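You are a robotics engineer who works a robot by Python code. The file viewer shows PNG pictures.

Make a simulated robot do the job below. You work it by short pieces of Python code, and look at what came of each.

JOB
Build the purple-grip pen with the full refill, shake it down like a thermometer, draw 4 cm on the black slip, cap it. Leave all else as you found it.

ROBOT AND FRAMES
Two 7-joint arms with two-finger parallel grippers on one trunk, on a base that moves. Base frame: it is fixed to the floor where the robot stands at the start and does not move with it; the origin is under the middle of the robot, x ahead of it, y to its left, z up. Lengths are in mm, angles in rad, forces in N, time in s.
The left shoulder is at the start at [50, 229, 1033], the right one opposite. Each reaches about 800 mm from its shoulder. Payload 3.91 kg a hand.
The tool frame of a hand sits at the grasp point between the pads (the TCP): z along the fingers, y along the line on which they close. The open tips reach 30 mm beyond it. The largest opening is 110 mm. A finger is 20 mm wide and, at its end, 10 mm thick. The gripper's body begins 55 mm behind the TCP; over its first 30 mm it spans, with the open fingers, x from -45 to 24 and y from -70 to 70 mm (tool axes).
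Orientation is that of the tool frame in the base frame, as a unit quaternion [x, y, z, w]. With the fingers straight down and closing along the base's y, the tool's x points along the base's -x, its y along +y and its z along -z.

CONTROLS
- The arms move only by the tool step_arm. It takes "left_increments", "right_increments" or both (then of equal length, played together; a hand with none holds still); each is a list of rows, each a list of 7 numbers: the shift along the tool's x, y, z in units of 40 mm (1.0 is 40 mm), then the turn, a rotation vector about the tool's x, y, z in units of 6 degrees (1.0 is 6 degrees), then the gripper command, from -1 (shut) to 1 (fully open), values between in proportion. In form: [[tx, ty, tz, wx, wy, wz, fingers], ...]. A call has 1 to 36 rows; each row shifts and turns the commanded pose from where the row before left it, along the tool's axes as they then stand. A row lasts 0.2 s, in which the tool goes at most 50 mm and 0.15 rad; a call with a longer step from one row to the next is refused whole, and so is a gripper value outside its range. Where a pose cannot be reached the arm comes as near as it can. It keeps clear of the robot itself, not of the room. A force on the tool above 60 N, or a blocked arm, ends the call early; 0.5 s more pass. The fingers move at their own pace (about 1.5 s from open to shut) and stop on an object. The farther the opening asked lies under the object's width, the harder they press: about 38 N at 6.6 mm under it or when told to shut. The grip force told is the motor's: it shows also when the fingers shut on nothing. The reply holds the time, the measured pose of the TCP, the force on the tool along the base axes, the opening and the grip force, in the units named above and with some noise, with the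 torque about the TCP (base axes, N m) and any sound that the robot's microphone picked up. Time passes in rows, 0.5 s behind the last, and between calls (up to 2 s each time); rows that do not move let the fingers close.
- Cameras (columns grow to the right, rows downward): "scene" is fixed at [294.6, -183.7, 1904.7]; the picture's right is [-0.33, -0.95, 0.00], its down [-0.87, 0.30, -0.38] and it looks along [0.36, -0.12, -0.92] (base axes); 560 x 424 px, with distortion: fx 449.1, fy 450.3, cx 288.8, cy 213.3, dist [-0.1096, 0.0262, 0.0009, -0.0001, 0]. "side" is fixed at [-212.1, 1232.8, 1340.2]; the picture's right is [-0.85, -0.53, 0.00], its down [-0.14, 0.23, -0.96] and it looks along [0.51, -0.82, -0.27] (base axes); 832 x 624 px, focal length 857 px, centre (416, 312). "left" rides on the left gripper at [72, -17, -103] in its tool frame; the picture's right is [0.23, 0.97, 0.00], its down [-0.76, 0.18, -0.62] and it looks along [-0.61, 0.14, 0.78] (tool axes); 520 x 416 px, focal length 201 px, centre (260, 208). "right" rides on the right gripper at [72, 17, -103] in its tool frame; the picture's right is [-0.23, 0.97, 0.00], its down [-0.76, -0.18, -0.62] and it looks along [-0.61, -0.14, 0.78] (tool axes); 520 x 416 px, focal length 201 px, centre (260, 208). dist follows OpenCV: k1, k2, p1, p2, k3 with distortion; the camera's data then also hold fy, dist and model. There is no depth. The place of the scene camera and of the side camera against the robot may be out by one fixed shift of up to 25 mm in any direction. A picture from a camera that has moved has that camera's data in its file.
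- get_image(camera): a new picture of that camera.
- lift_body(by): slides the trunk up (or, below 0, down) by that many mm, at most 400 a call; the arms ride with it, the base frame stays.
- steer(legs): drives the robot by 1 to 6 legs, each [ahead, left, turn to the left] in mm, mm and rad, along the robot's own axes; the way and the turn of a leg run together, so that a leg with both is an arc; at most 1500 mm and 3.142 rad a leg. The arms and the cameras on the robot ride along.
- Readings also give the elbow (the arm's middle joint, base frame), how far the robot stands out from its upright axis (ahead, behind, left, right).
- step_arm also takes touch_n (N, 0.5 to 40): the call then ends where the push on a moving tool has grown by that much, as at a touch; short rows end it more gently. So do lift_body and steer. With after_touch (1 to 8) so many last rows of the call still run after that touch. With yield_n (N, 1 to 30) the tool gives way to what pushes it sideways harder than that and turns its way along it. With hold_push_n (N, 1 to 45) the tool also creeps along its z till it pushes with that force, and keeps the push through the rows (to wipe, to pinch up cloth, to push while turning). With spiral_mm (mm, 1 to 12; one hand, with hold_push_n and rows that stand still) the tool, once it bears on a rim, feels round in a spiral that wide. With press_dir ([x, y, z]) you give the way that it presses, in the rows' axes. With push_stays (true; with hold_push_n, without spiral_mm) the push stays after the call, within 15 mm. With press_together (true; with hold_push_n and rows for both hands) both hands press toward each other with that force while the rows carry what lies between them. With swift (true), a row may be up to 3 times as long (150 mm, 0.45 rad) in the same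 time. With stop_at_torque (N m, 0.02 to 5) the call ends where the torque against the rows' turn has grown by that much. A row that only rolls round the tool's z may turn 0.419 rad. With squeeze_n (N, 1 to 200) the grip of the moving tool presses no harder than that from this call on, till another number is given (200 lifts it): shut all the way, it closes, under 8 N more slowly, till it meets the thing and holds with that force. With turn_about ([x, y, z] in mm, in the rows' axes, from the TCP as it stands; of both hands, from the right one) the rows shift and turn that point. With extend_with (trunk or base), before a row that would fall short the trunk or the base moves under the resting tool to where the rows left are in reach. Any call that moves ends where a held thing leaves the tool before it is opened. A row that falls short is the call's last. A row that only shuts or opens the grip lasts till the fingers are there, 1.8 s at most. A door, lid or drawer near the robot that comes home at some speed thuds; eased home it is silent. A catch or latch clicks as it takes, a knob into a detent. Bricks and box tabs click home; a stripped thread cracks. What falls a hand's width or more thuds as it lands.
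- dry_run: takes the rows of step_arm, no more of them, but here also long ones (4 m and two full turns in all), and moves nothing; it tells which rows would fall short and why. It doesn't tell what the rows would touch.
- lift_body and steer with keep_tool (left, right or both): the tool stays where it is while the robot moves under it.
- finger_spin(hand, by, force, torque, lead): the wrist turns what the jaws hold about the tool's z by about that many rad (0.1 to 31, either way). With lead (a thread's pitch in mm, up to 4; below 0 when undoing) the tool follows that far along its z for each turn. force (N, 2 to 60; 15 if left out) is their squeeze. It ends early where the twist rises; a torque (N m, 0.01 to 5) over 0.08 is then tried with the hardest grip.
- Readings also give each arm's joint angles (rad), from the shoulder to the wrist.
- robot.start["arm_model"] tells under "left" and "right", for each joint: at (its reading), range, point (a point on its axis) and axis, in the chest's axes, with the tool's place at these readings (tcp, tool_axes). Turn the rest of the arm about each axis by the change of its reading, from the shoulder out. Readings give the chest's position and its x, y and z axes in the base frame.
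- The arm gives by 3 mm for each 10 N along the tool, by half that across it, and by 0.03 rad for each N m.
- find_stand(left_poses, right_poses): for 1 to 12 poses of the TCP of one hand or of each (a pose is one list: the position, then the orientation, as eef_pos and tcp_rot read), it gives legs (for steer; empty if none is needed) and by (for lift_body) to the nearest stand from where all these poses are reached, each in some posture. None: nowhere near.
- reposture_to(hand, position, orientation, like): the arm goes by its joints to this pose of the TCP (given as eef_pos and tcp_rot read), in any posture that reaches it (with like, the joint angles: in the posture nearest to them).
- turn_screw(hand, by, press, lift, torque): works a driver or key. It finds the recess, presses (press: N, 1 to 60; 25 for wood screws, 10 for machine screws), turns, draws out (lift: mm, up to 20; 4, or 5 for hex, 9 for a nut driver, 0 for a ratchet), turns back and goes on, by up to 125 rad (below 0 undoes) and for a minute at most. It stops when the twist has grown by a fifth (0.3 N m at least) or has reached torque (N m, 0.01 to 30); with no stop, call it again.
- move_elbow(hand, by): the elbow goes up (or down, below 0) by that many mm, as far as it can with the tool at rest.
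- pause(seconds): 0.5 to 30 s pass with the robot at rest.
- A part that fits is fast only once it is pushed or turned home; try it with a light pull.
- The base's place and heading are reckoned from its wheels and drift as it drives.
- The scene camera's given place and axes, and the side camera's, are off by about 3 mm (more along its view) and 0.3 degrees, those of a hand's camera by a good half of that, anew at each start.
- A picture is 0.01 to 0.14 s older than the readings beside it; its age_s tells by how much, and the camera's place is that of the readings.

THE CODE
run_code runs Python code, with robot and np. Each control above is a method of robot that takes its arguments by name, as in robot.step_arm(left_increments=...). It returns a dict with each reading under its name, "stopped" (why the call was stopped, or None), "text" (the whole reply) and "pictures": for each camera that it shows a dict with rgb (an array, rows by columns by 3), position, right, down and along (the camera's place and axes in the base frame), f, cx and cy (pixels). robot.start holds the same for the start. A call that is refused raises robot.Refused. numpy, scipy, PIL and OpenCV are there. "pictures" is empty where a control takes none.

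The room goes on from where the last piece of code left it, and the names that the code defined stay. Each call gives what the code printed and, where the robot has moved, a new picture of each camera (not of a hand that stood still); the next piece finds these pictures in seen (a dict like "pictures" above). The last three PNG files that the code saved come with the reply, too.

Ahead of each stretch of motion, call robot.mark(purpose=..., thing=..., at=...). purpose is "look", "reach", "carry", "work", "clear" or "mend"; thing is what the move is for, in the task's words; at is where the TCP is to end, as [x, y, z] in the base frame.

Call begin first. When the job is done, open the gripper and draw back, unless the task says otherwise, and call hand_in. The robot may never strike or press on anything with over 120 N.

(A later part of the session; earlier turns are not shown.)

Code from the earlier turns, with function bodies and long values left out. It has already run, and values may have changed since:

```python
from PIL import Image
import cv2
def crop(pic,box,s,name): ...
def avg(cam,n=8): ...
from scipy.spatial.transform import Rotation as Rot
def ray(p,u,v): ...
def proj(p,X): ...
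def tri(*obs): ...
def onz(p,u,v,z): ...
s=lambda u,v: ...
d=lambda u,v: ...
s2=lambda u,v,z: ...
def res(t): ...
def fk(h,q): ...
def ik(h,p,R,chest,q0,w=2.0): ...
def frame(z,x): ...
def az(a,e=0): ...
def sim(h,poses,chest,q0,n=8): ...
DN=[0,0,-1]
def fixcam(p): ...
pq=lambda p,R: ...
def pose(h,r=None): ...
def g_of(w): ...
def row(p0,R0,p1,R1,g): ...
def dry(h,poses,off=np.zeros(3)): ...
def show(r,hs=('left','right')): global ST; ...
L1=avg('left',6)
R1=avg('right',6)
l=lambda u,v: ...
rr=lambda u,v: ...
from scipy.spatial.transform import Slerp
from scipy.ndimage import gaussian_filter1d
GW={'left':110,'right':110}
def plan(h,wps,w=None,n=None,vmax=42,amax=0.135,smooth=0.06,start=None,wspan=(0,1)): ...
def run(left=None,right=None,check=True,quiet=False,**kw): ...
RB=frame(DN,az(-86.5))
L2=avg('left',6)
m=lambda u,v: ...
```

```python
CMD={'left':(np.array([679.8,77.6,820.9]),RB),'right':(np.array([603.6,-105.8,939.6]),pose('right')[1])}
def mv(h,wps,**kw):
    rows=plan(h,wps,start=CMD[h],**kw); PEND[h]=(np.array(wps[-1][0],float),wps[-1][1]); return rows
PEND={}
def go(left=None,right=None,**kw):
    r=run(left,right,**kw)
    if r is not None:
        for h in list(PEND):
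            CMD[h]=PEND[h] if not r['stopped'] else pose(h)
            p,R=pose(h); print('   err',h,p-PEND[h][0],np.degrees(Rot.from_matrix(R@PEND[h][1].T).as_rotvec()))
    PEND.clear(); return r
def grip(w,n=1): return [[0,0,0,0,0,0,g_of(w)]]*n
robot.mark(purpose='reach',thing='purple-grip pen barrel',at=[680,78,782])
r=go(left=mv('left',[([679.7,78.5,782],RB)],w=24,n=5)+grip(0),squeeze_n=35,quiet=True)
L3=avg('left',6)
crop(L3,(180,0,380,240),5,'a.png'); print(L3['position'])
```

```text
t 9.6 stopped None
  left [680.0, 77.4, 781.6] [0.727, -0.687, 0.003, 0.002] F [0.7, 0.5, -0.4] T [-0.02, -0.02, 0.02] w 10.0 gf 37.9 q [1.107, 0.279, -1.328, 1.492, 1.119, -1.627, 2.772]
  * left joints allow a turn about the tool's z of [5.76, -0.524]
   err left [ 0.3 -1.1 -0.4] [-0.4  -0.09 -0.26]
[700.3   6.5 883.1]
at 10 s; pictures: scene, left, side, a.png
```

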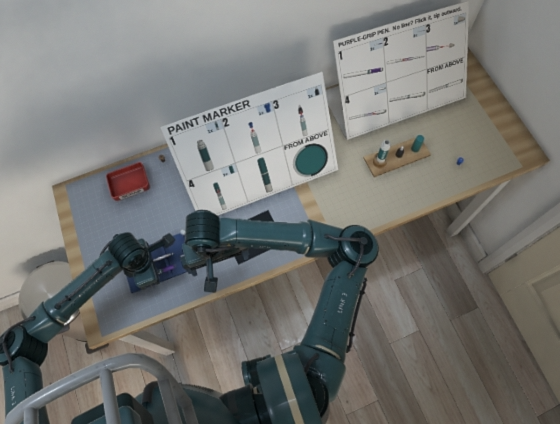

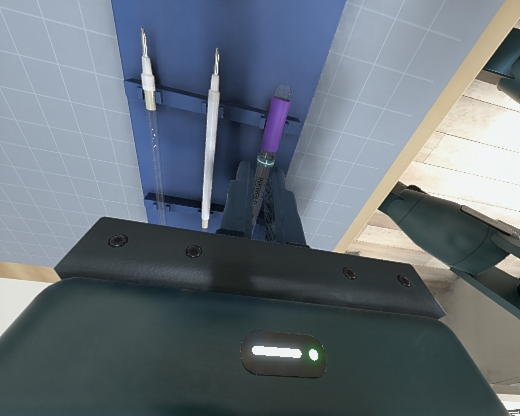

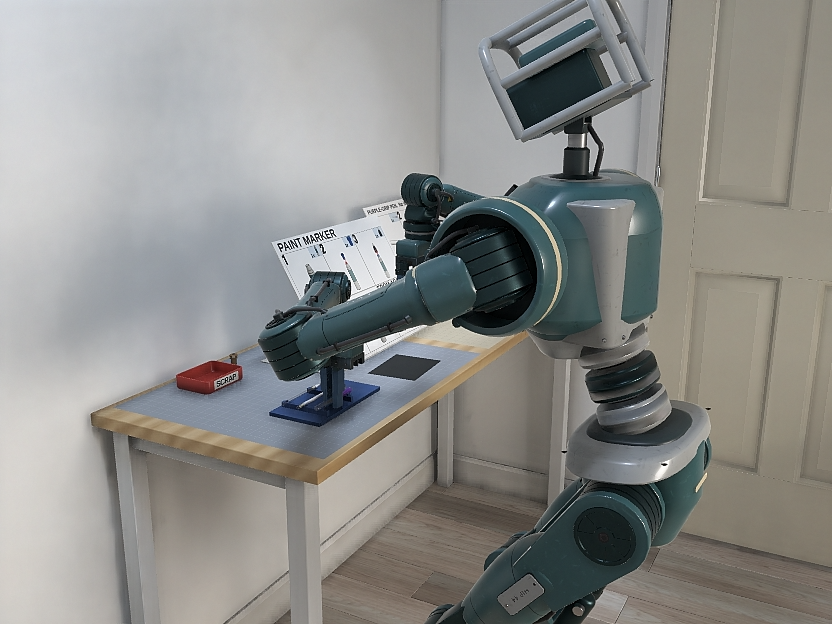

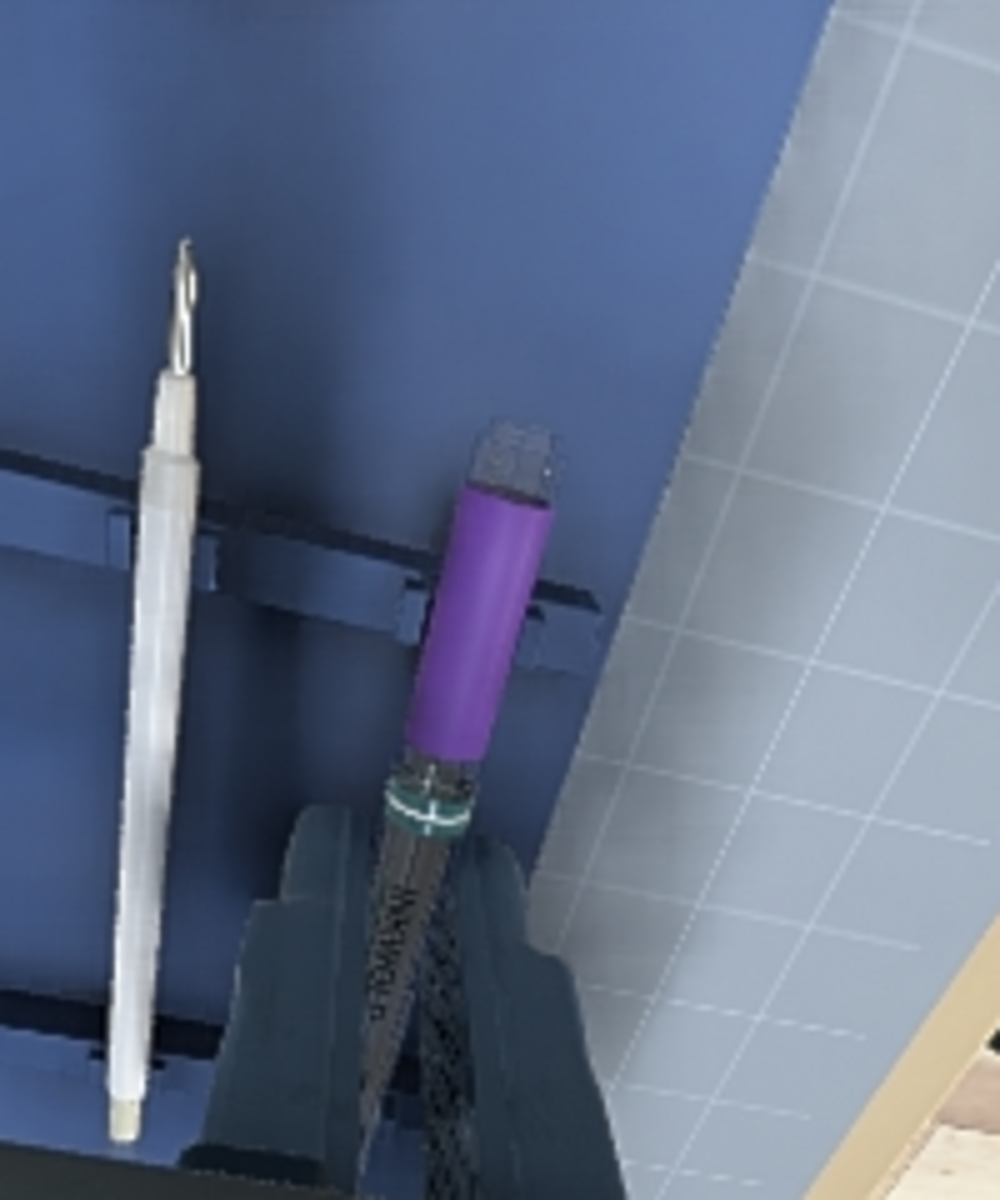

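```python
from scipy.spatial import cKDTree
def box(a,b,s=8):
    g=np.meshgrid(*[np.linspace(a[i],b[i],max(2,int(abs(b[i]-a[i])/s)+1)) for i in range(3)]); return np.stack([x.ravel() for x in g],1)
def handpts(h,w):
    sy=-17 if h=='left' else 17
    return np.r_[box((-45,-70,-85),(24,70,-55)),box((-45,-66,-130),(35,66,-85)),box((-45,-45,-240),(45,45,-130)),box((50,sy-22,-140),(105,sy+22,-88)),box((-10,w/2,-55),(10,w/2+14,30),5),box((-10,-w/2-14,-55),(10,-w/2,30),5)]
def roll(h,rows):
    p,R=CMD[h]; out=[]
    for r_ in rows:
        p=p+R@np.array(r_[:3])*40; R=R@Rot.from_rotvec(np.radians(np.array(r_[3:6])*6)).as_matrix(); out.append((p,R,(r_[6]+1)*55))
    return out
def clear(lr,rr_,lx=None,rx=None):
    n=max(len(lr),len(rr_)); A=roll('left',lr) or [CMD['left']+(10,)];B=roll('right',rr_) or [CMD['right']+(GW['right'],)]; ds=[];zs=[]
    for i in range(n):
        p,R,w=A[min(i,len(A)-1)]; a=handpts('left',max(w,10)); a=(np.r_[a,lx] if lx is not None else a)@R.T+p
        p,R,w=B[min(i,len(B)-1)]; b=handpts('right',max(w,6)); b=(np.r_[b,rx] if rx is not None else b)@R.T+p
        ds.append(cKDTree(a).query(b)[0].min()); zs.append((a[:,2].min(),b[:,2].min()))
    print('gap',np.round(ds)); print('zmin',np.round(zs).T)
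BAR=box((-54,-5,13),(62,5,23),5)
H=np.array([705,205,860.]); RH=frame(az(-25,-15),az(-115)); AX=RH[:,0]
RF=frame(DN,az(93.7))
lr=mv('left',[([680,80,825],RB),(H-18*RH[:,2],RH)],n=16)
rr_=grip(110,3)+mv('right',[([712,45,865],RF),([717.6,60,818],RF)],w=26,n=17,wspan=(0,.7))
clear(lr,rr_,BAR)
print(robot.dry_run(left_increments=lr+grip(0,4),right_increments=rr_)['text'])
```

```text
gap [68. 55. 41. 40. 43. 40. 39. 39. 47. 32. 39. 51. 60. 72. 86. 82. 75. 68. 47. 39.]
zmin [[759. 779. 793. 797. 799. 801. 804. 807. 810. 814. 818. 823. 819. 815. 812. 811. 811. 811. 811. 811.]
 [909. 909. 909. 908. 904. 898. 893. 887. 882. 876. 871. 866. 860. 855. 849. 843. 834. 816. 795. 788.]]
every row is in reach
at 10 s; pictures: scene, side
```

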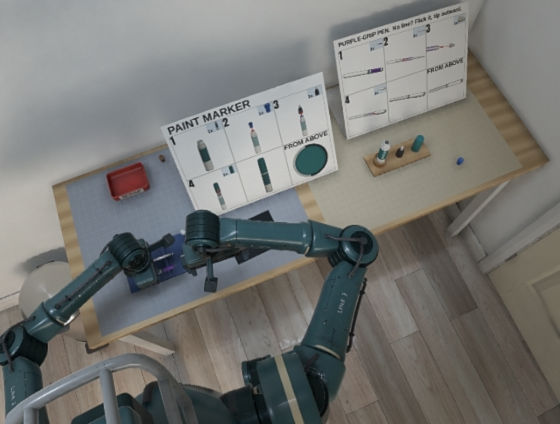

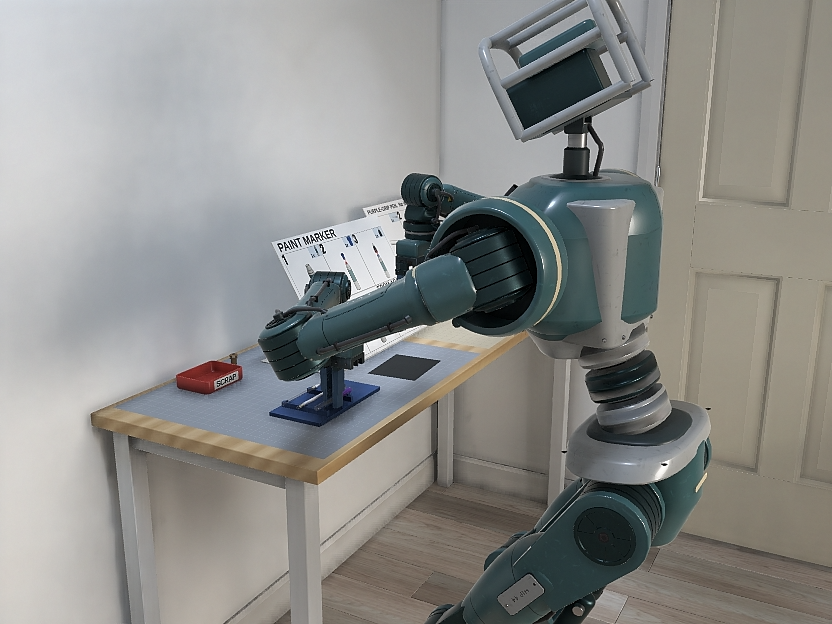

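```python
robot.mark(purpose='reach',thing='full refill (the left hand raises the barrel)',at=[718,60,782])
r=go(lr,rr_)
R2=avg('right',6); L4=avg('left',6)
crop(R2,(140,0,380,240),5,'a.png'); print(R2['position'])
```

```text
t 13.9 stopped None
  left [690.8, 212.9, 861.3] [-0.425, 0.67, -0.513, 0.327] F [-0.3, -0.3, 0.5] T [0.03, -0.03, -0.01] w 10.0 gf 37.7 q [0.332, 0.984, -0.836, 2.187, -0.19, -0.574, 2.707]
  right [717.2, 58.1, 817.8] [0.683, 0.73, 0.0, -0.002] F [0.4, -0.7, 0.3] T [0.02, 0.03, -0.02] w 25.9 gf 0.0 q [1.295, 0.127, -1.429, 1.25, -1.861, 1.583, -0.534]
  * left joints allow a turn about the tool's z of [6.283, -1.92]
  * right joints allow a turn about the tool's z of [3.665, -2.443]
   err left [ 1.56  0.55 -3.36] [ 0.13 -0.01 -0.13]
   err right [-0.4 -1.9 -0.2] [0.16 0.17 0.11]
[729.3 131.9 920.8]
at 14 s; pictures: scene, right, left, side, a.png
```

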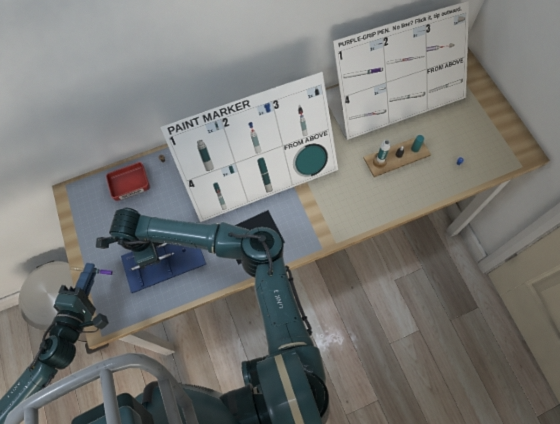

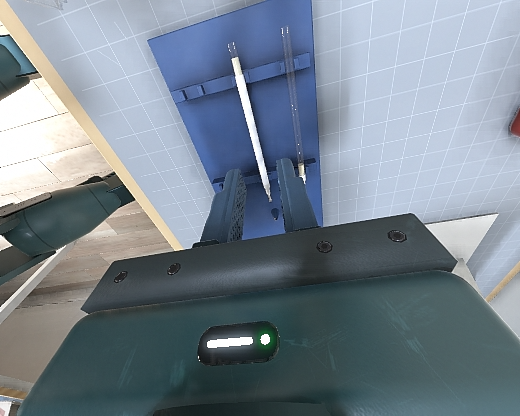

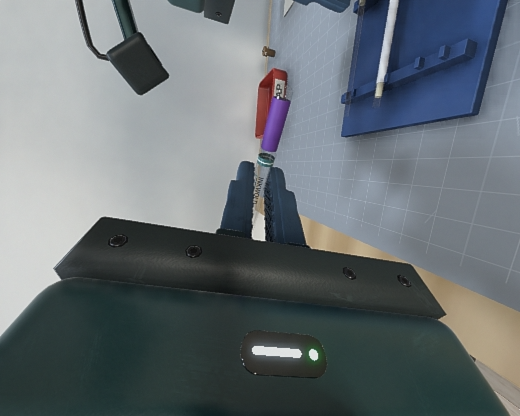

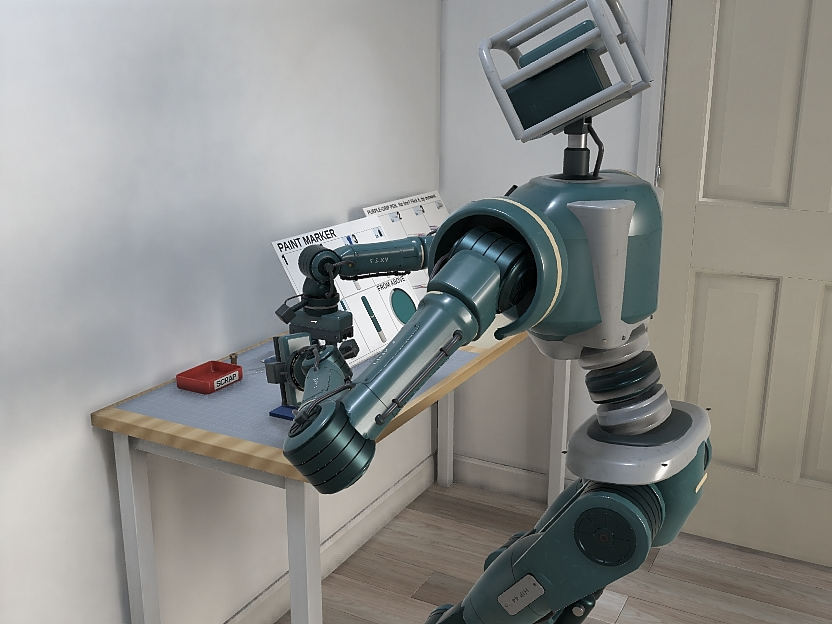

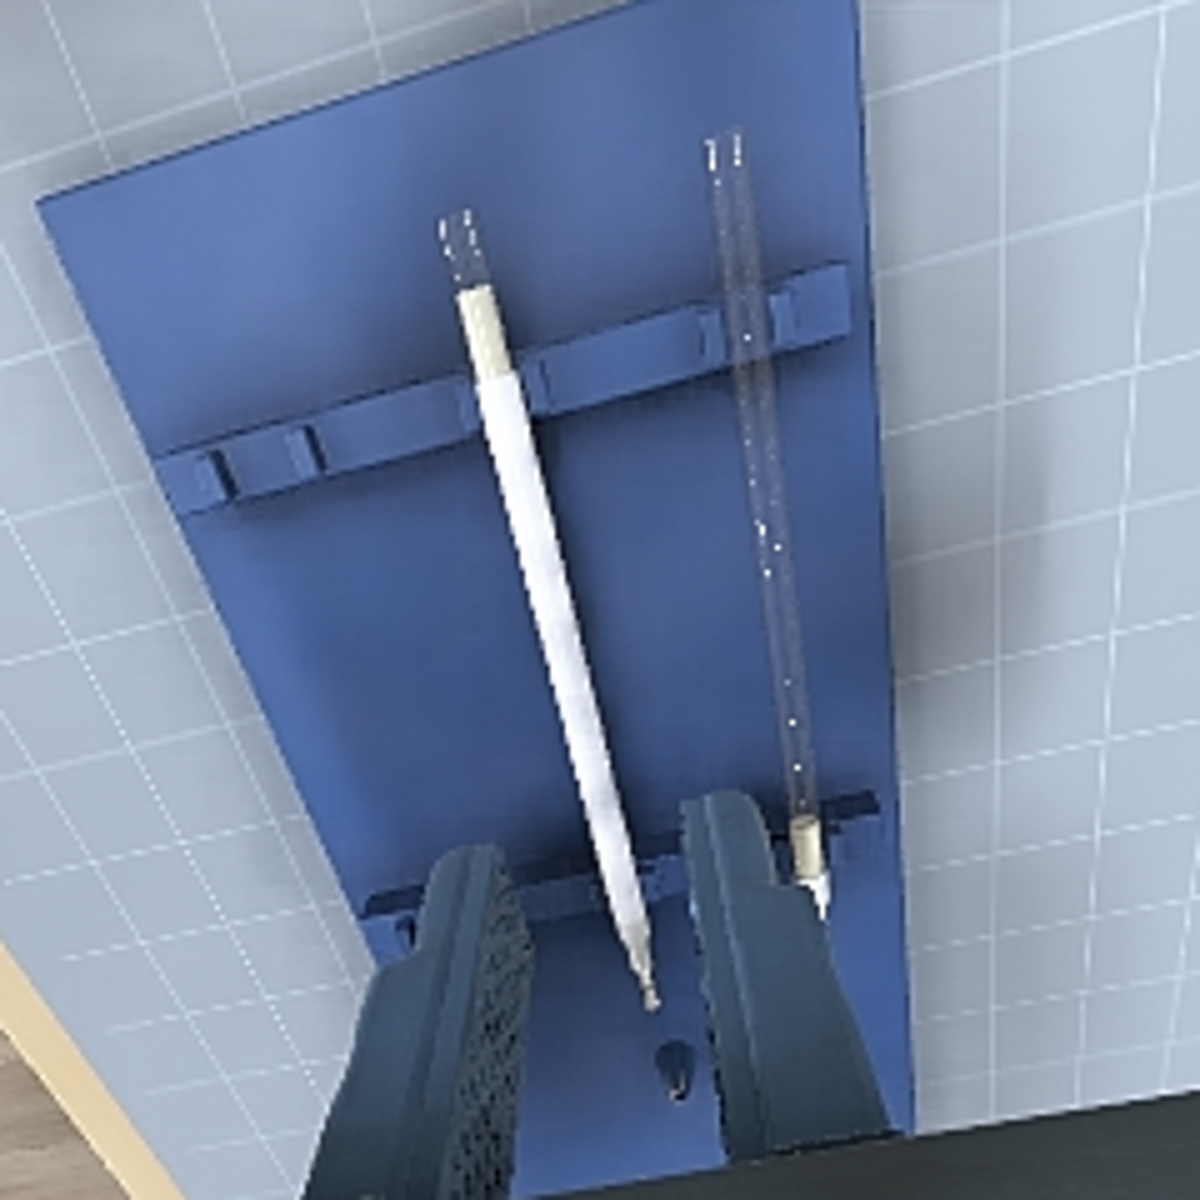

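```python
n2=lambda u,v:(R2,140+u/5,v/5)
print('fol',tri(n2(475,290),rr(1120,462)),tri(n2(475,290),l(912,676)),tri(n2(475,290),(L4,378.5,96)))
print('tray nl',tri(n2(37,204),rr(1280,100)),tri(n2(37,204),l(1010,275)))
print('tip',tri(n2(656,1012),m(340,238)))
pR,RR=pose('right')
for nm,uv,z in [('rear',(456,213),760.5),('fol',(475,290),760.5),('mid',(580,720),760.5),('tip',(656,1012),760.5),('railedge',(560,888),756),('cone',(674,1057),747),('conetop',(681,1092),760)]:
    X=onz(*n2(*uv),z); print(nm,X,RR.T@(X-pR))
```

```text
fol (array([712.27, 129.81, 759.66]), [0.3, 0.3]) (array([713.06, 130.18, 758.84]), [0.9, 0.9]) (array([712.71, 130.33, 759.47]), [0.8, 0.8])
tray nl (array([655.2 , 148.05, 745.89]), [0.2, 0.2]) (array([655.24, 148.18, 745.12]), [0.3, 0.3])
tip (array([720.6 ,  10.45, 759.47]), [0.0, 0.0])
rear [712.07 137.42 760.5 ] [79.32  0.31 57.53]
fol [712.56 129.63 760.5 ] [71.51  0.28 57.51]
mid [716.06  72.2  760.5 ] [13.97 -0.04 57.34]
tip [720.69  11.21 760.5 ] [-47.18   0.52  57.16]
railedge [706.41  39.54 756.  ] [-17.98 -11.83  61.78]
cone [722.34 -12.13 747.  ] [-70.62   0.66  70.59]
conetop [723.21 -11.22 760.  ] [-69.74   1.55  57.59]
at 14 s; pictures: none, as the robot has not moved
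```

```python
CMD['right']=(np.array([717.2,58.5,817.8]),RF); CMD['left']=(np.array([690.5,212.8,861.8]),RH)
robot.mark(purpose='reach',thing='full refill',at=[717,59,781])
r=go(right=mv('right',[([717.3,58.5,781],RF)],w=18,n=5)+grip(0),squeeze_n=16)
R3=avg('right',6)
crop(R3,(140,0,380,240),5,'a.png'); print(R3['position'])
```

```text
t 16.5 stopped None
  left [690.6, 213.0, 861.4] [-0.425, 0.67, -0.513, 0.327] F [-0.2, 0.0, -0.9] T [-0.03, 0.02, -0.01] w 10.0 gf 37.7 q [0.332, 0.984, -0.836, 2.187, -0.19, -0.574, 2.707]
  right [718.0, 57.9, 779.6] [0.683, 0.73, -0.001, 0.0] F [-2.8, 0.2, 0.0] T [-0.01, 0.08, -0.03] w 4.8 gf 17.1 q [1.243, 0.11, -1.468, 1.194, -1.897, 1.513, -0.559]
  * right joints allow a turn about the tool's z of [3.84, -2.443]
   err right [ 0.7 -0.6 -1.4] [-0.08  0.08  0.11]
[730.3 132.2 883.8]
at 17 s; pictures: scene, right, side, a.png
```

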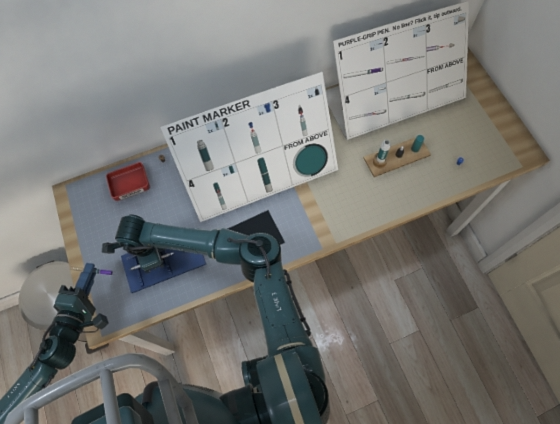

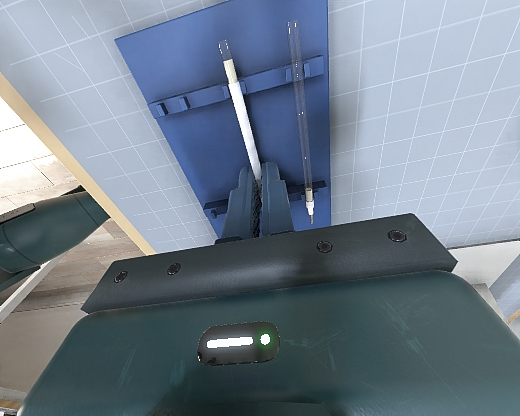

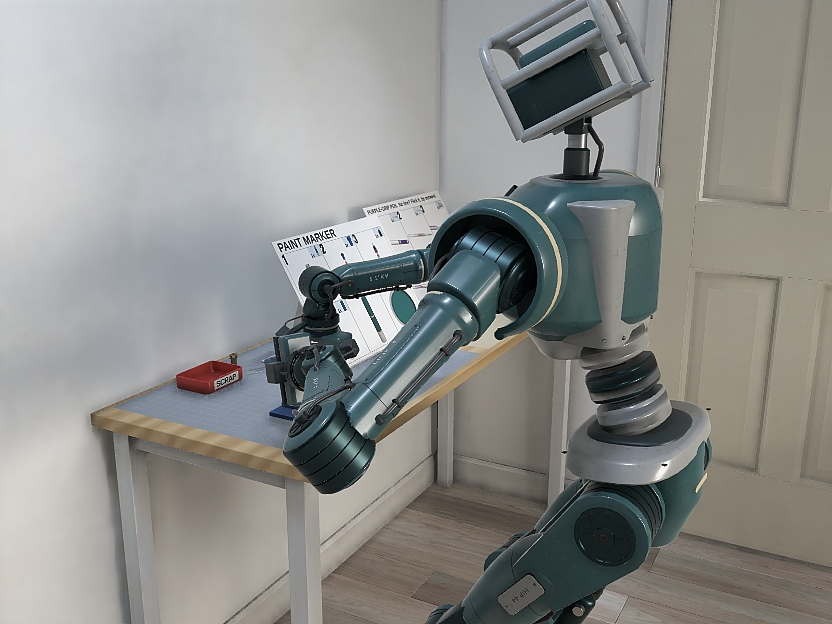

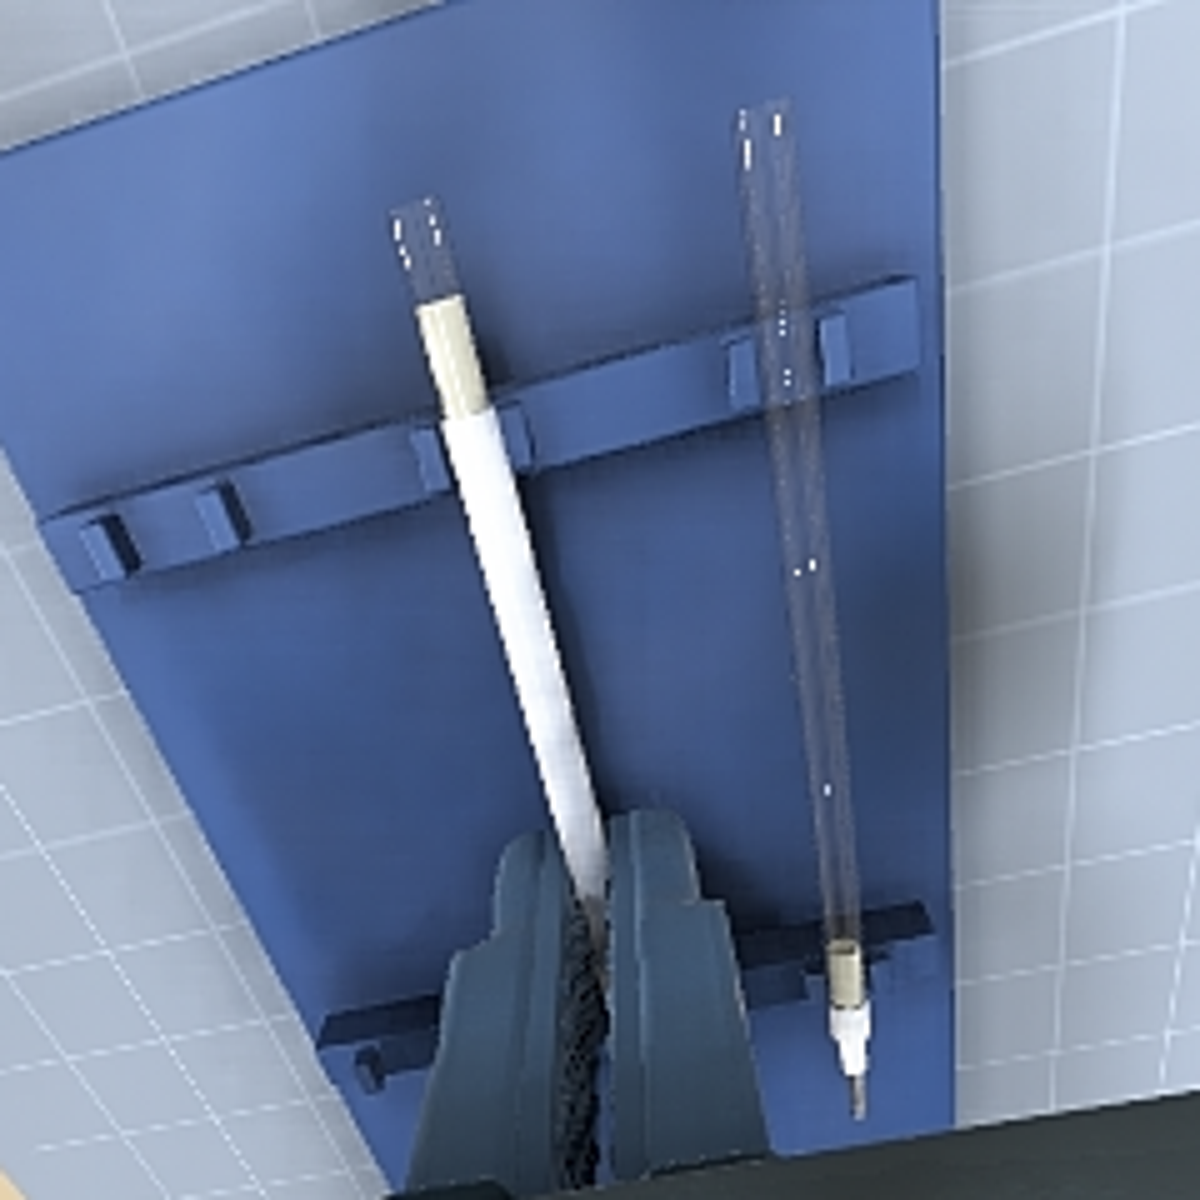

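```python
CMD['right']=(np.array([717.7,58.2,780.3]),RF); CMD['left']=(np.array([690.6,212.9,861.4]),RH)
M=CMD['left'][0]+RH@[61.5,0,18.5]; RI=frame(DN,-AX)
pi=M+8*AX-RI@[79,0,20.5]; print(M,pi)
REF=box((-48,-3,17),(79,3,23),5)
rr_=mv('right',[([716,57,815],RF),(pi+12*AX,RI),(pi,RI)],n=11)
clear([],rr_,BAR,REF)
robot.mark(purpose='carry',thing='full refill',at=pi.tolist())
r=go(right=rr_)
R4=avg('right',6);L5=avg('left',6)
crop(R4,(180,0,280,100),10,'a.png'); crop(L5,(235,15,345,145),8,'b.png')
```

```text
[680.8  149.61 856.61] [644.04  70.76 877.11]
gap [18. 32. 44. 44. 34. 25. 17. 14. 16. 11.  8.]
zmin [[808. 808. 808. 808. 808. 808. 808. 808. 808. 808. 808.]
 [756. 772. 788. 798. 807. 816. 825. 834. 842. 846. 847.]]
t 19.0 stopped None
  left [690.8, 213.0, 861.3] [-0.425, 0.67, -0.513, 0.327] F [1.0, 0.4, 0.5] T [-0.01, 0.01, -0.01] w 10.0 gf 37.5 q [0.332, 0.984, -0.836, 2.187, -0.19, -0.574, 2.707]
  right [643.7, 73.3, 876.6] [0.843, 0.538, 0.001, 0.0] F [0.4, -0.2, -0.5] T [0.01, -0.03, 0.0] w 4.8 gf 16.4 q [1.321, 0.166, -1.354, 1.592, -1.819, 1.744, 0.243]
  * right joints allow a turn about the tool's z of [2.793, -3.142]
   err right [-0.34  2.54 -0.51] [ 0.06 -0.1   0.09]
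at 19 s; pictures: scene, right, side, a.png, b.png
```

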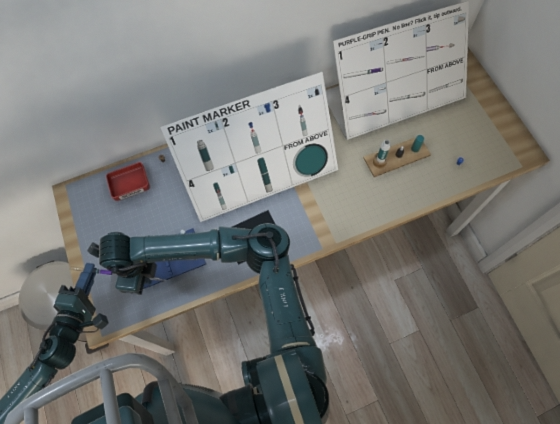

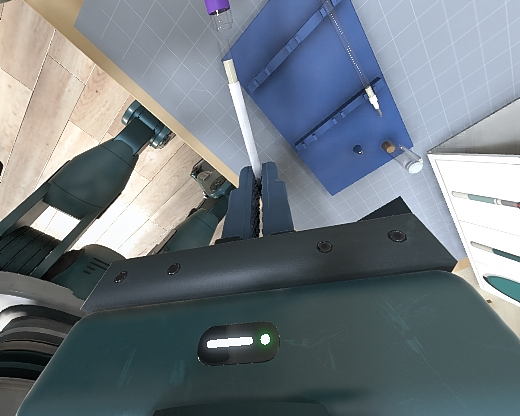

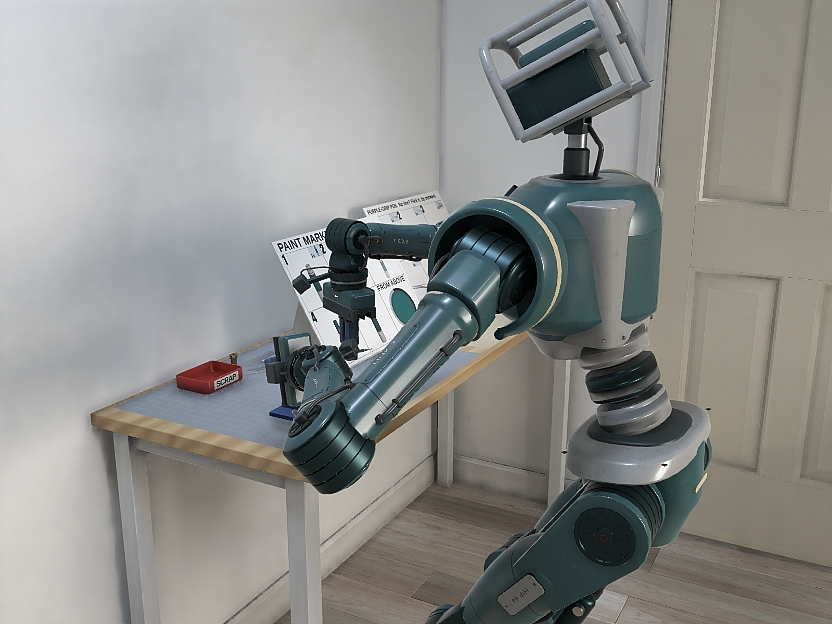

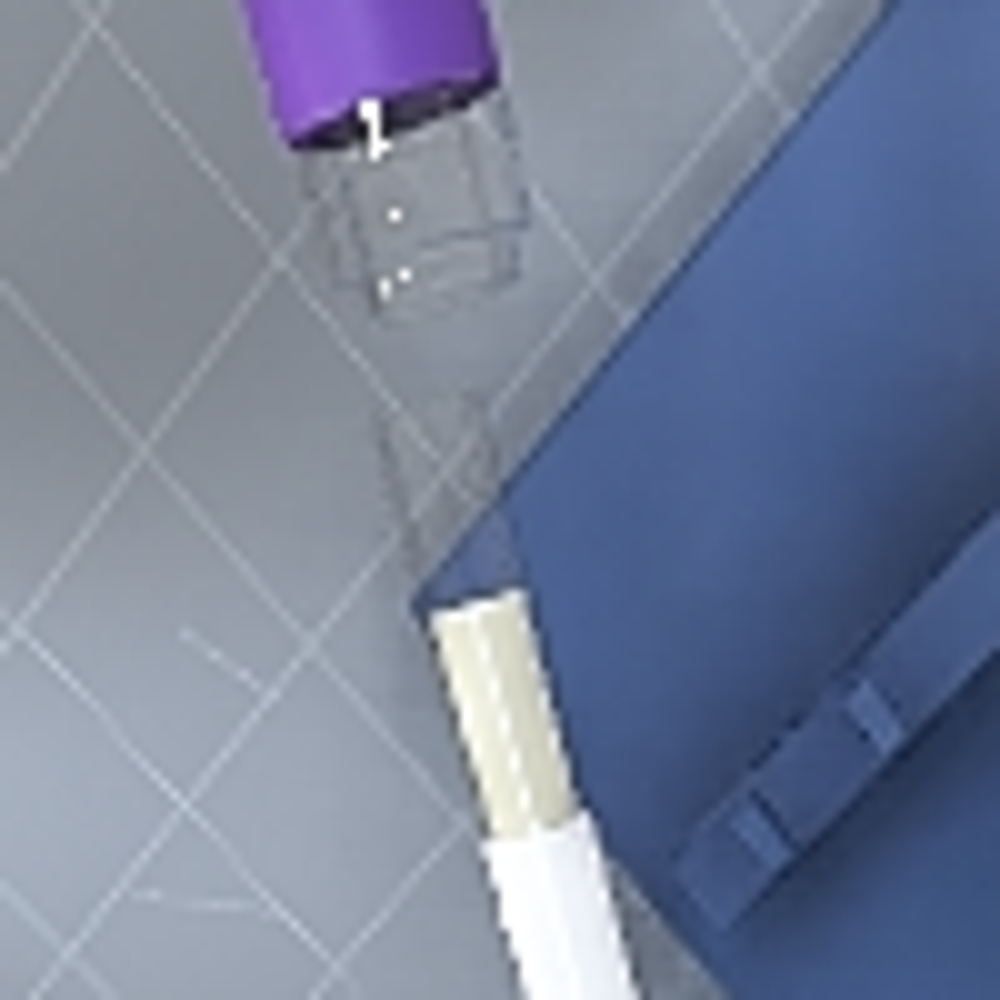

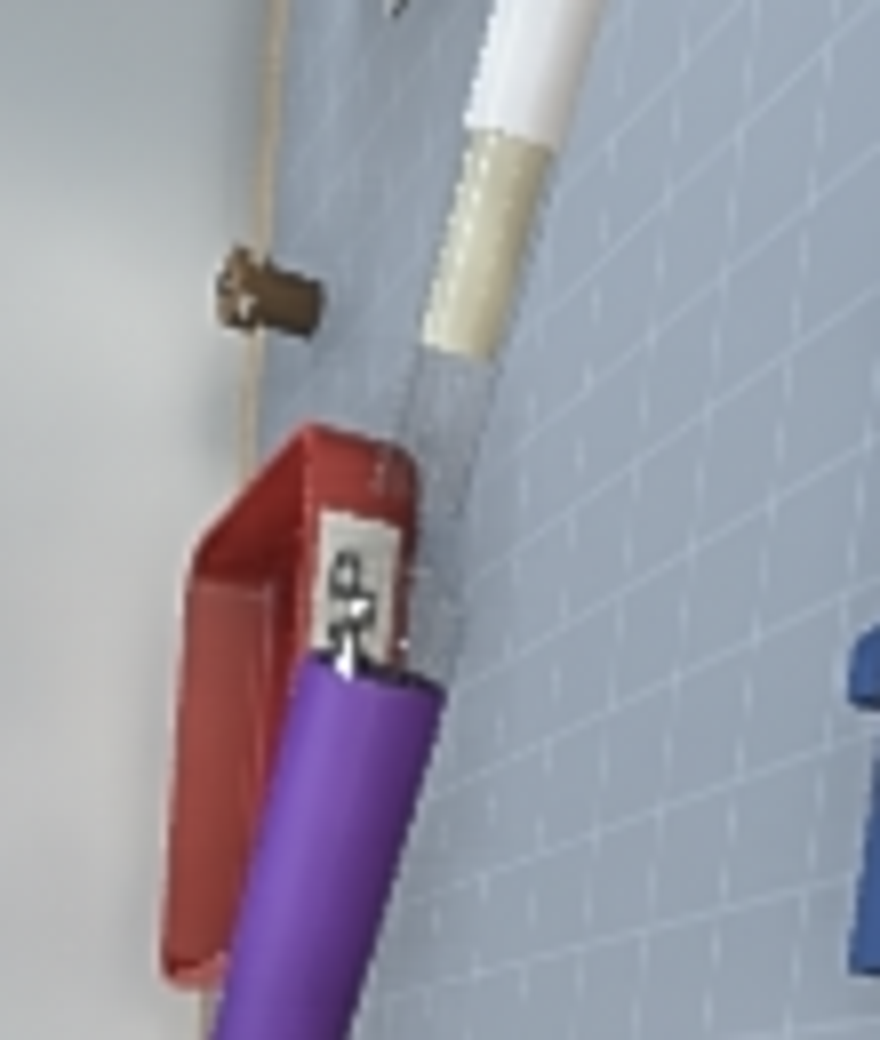

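```python
def rect(p,O,a,xr,yr,s=12):
    v=O-p['position']; b=np.cross(a,v); b/=np.linalg.norm(b)
    xs=np.arange(xr[0]*s,xr[1]*s)/s; ys=np.arange(yr[0]*s,yr[1]*s)/s
    X,Y=np.meshgrid(xs,ys); uv=proj(p,O+X.reshape(-1,1)*a+Y.reshape(-1,1)*b)-0.5
    im=cv2.remap(p['rgb'].astype(np.float32),uv[:,0].reshape(X.shape).astype(np.float32),uv[:,1].reshape(X.shape).astype(np.float32),cv2.INTER_CUBIC)
    return np.clip(im,0,255),xs,ys,b
def edges(im,xs,ys,x,hw,tol=2.0,c=0):
    i=np.argmin(abs(xs-x)); col=im[:,max(0,i-10):i+10].mean(1); g=np.linalg.norm(np.gradient(gaussian_filter1d(col,2,axis=0),axis=0),axis=1)
    e=[]
    for sg in(-1,1):
        mk=abs(ys-c-sg*hw)<tol; e.append(ys[mk][np.argmax(g[mk])])
    return round((e[0]+e[1])/2,2),round(e[1]-e[0],2)
def ticks(im,xs,ys):
    im=im.astype(np.uint8).copy(); j=int(np.argmin(abs(ys)))
    for x in range(int(np.ceil(xs[0]/5))*5,int(xs[-1]),5):
        i=int(np.argmin(abs(xs-x))); cv2.drawMarker(im,(i,j),(255,0,0),cv2.MARKER_CROSS,7,1); cv2.putText(im,str(x),(i-8,14),0,0.45,(255,255,0),1)
    return im
ims=[]
for p in (R4,L5):
    im,xs,ys,b=rect(p,M,AX,(-45,65),(-12,12)); ims.append(ticks(im,xs,ys)); print('b',b)
    print(' grip',[(x,edges(im,xs,ys,x,5)) for x in ((-9,-8) if p is R4 else (-30,-24,-18,-12,-8))])
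    print(' refill',[(x,edges(im,xs,ys,x,2.7,1.6)) for x in ((14,18,24,30,40,50,60) if p is R4 else (15,18,24,27,30))])
Image.fromarray(np.vstack(ims)).save('a.png')
```

```text
b [ 0.9  -0.42 -0.11]
 grip [(-9, (np.float64(-1.04), np.float64(8.25))), (-8, (np.float64(-1.04), np.float64(8.25)))]
 refill [(14, (np.float64(-1.54), np.float64(5.42))), (18, (np.float64(-1.54), np.float64(5.42))), (24, (np.float64(-0.33), np.float64(3.0))), (30, (np.float64(-0.42), np.float64(3.17))), (40, (np.float64(-0.38), np.float64(3.08))), (50, (np.float64(-0.42), np.float64(3.17))), (60, (np.float64(-1.21), np.float64(4.75)))]
b [ 0.35 -0.16  0.92]
 grip [(-30, (np.float64(-0.46), np.float64(10.42))), (-24, (np.float64(-0.46), np.float64(10.42))), (-18, (np.float64(-0.46), np.float64(10.25))), (-12, (np.float64(-0.42), np.float64(10.5))), (-8, (np.float64(-0.17), np.float64(10.83)))]
 refill [(15, (np.float64(-0.5), np.float64(5.5))), (18, (np.float64(-0.5), np.float64(5.33))), (24, (np.float64(0.79), np.float64(3.92))), (27, (np.float64(0.83), np.float64(4.0))), (30, (np.float64(0.83), np.float64(4.0)))]
at 19 s; pictures: a.png
```

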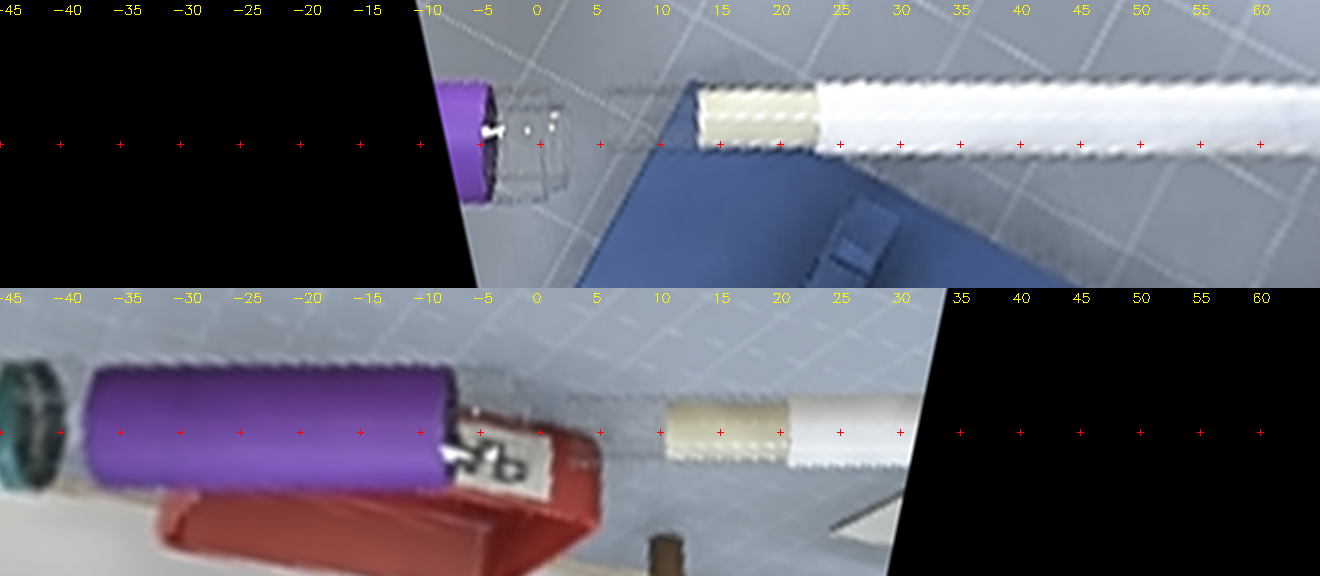

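```python
def edges(im,xs,ys,x,hw,tol=1.2,c=None):
    i=np.argmin(abs(xs-x)); col=im[:,max(0,i-10):i+10].mean(1); g=np.linalg.norm(np.gradient(gaussian_filter1d(col,2,axis=0),axis=0),axis=1)
    if c is None:
        gs=gaussian_filter1d(g,4); cs=np.arange(-4,4,.1); c=cs[np.argmax([np.interp(k-hw,ys,gs)*np.interp(k+hw,ys,gs) for k in cs])]
    e=[]
    for sg in(-1,1):
        mk=abs(ys-c-sg*hw)<tol; e.append(ys[mk][np.argmax(g[mk])])
    return '%.2f/%.1f'%((e[0]+e[1])/2,e[1]-e[0])
def nudge(h,d,n=1,w=None):
    p,R=CMD[h]; PEND[h]=(p+np.array(d,float),R); g=g_of(GW[h] if w is None else w)
    return [row(p,R,p+np.array(d,float)/n,R,g)]*n
def meas_ins():
    global R4,L5
    R4=avg('right',5);L5=avg('left',5);ims=[]
    for p in (R4,L5):
        im,xs,ys,b=rect(p,M,AX,(-45,65),(-12,12)); ims.append(ticks(im,xs,ys)); print('b',b)
        print(' grip',[(x,edges(im,xs,ys,x,5.1)) for x in ((-5.5,) if p is R4 else (-30,-24,-18,-12,-10))])
        print(' refill',[(x,edges(im,xs,ys,x,2.8)) for x in ((16,20,26,30,40,50,60) if p is R4 else (14,18,24,27))])
    Image.fromarray(np.vstack(ims)).save('a.png')
LAT=az(-25)
r=go(right=nudge('right',1.8*LAT+[0,0,-1.1])+grip(0,1),quiet=True)
meas_ins()
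```

```text
t 19.6 stopped None
  right [646.8, 73.5, 876.5] [0.843, 0.538, 0.001, -0.001] F [-0.5, 0.2, 0.5] T [0.0, 0.0, 0.0] w 4.8 gf 16.2 q [1.321, 0.168, -1.354, 1.581, -1.819, 1.74, 0.232]
  * right joints allow a turn about the tool's z of [2.793, -3.142]
   err right [1.13 3.5  0.49] [ 0.16 -0.04  0.09]
b [ 0.9  -0.42 -0.14]
 grip [(-5.5, '0.12/10.1')]
 refill [(16, '1.25/4.7'), (20, '1.25/4.7'), (26, '1.25/5.8'), (30, '1.25/5.8'), (40, '1.25/5.8'), (50, '1.29/5.9'), (60, '1.29/5.8')]
b [ 0.35 -0.16  0.92]
 grip [(-30, '-0.42/10.3'), (-24, '-0.42/10.3'), (-18, '-0.50/10.2'), (-12, '-0.38/10.4'), (-10, '-0.25/10.8')]
 refill [(14, '0.96/4.6'), (18, '0.58/5.3'), (24, '1.54/4.6'), (27, '1.67/4.3')]
at 20 s; pictures: scene, right, side, a.png
```

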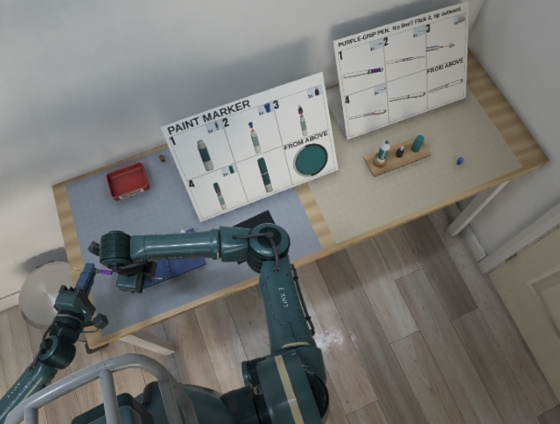

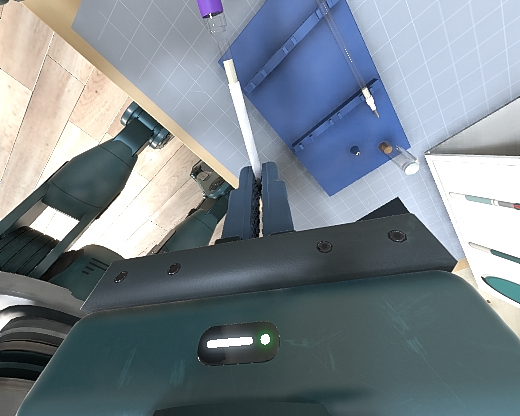

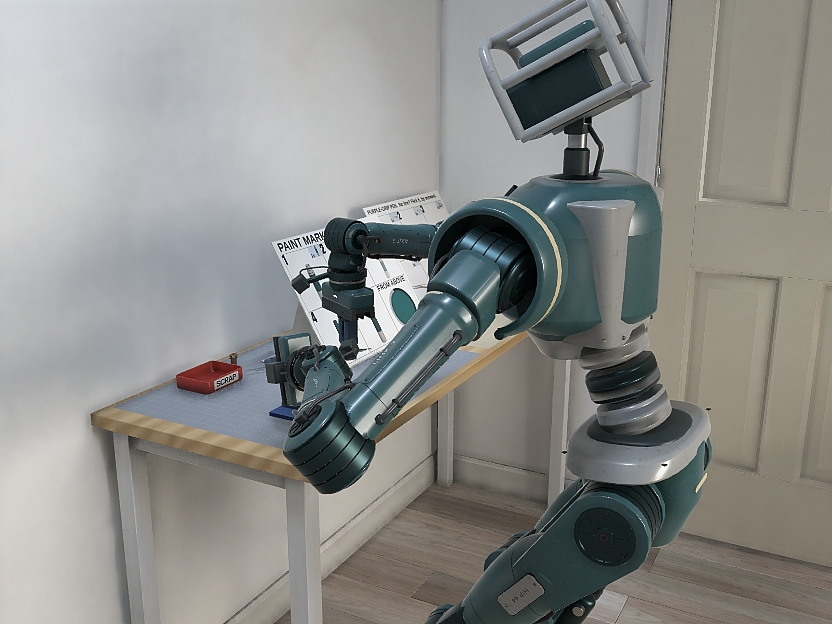

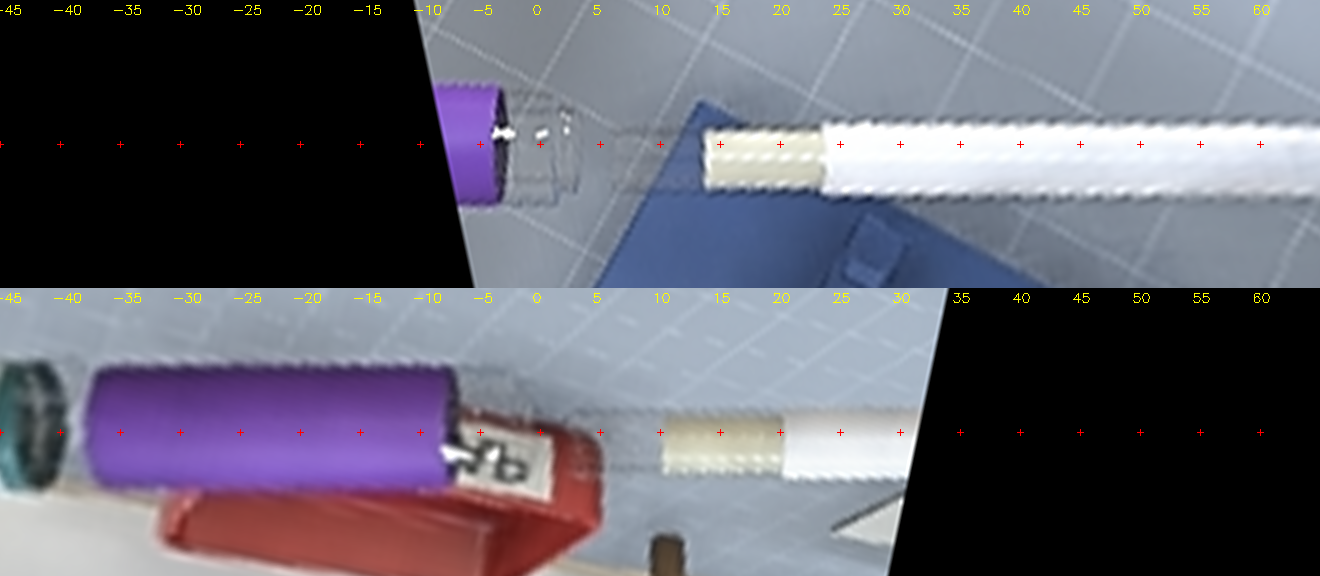

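```python
CMD['right']=(pose('right')[0],RI)
r=go(right=nudge('right',-1.1*LAT+[0,0,-1.0],2)+grip(0,1),quiet=True)
meas_ins()
```

```text
t 20.3 stopped None
  right [644.1, 72.7, 876.6] [0.843, 0.538, 0.001, 0.0] F [-0.1, -0.2, -0.4] T [-0.04, 0.0, -0.02] w 4.8 gf 16.2 q [1.319, 0.171, -1.356, 1.59, -1.82, 1.738, 0.237]
  * right joints allow a turn about the tool's z of [2.793, -3.142]
   err right [-1.7  -1.26  1.1 ] [ 0.06 -0.1   0.09]
b [ 0.9  -0.42 -0.13]
 grip [(-5.5, '0.04/10.1')]
 refill [(16, '-0.08/4.7'), (20, '-0.08/4.7'), (26, '-0.08/5.8'), (30, '-0.08/5.8'), (40, '-0.12/5.8'), (50, '-0.08/5.8'), (60, '-0.08/5.7')]
b [ 0.35 -0.16  0.92]
 grip [(-30, '-0.42/10.3'), (-24, '-0.46/10.4'), (-18, '-0.50/10.2'), (-12, '-0.42/10.3'), (-10, '-0.25/10.8')]
 refill [(14, '-1.17/5.3'), (18, '-0.79/4.8'), (24, '-0.46/5.2'), (27, '-0.83/6.0')]
at 20 s; pictures: scene, side, a.png
```

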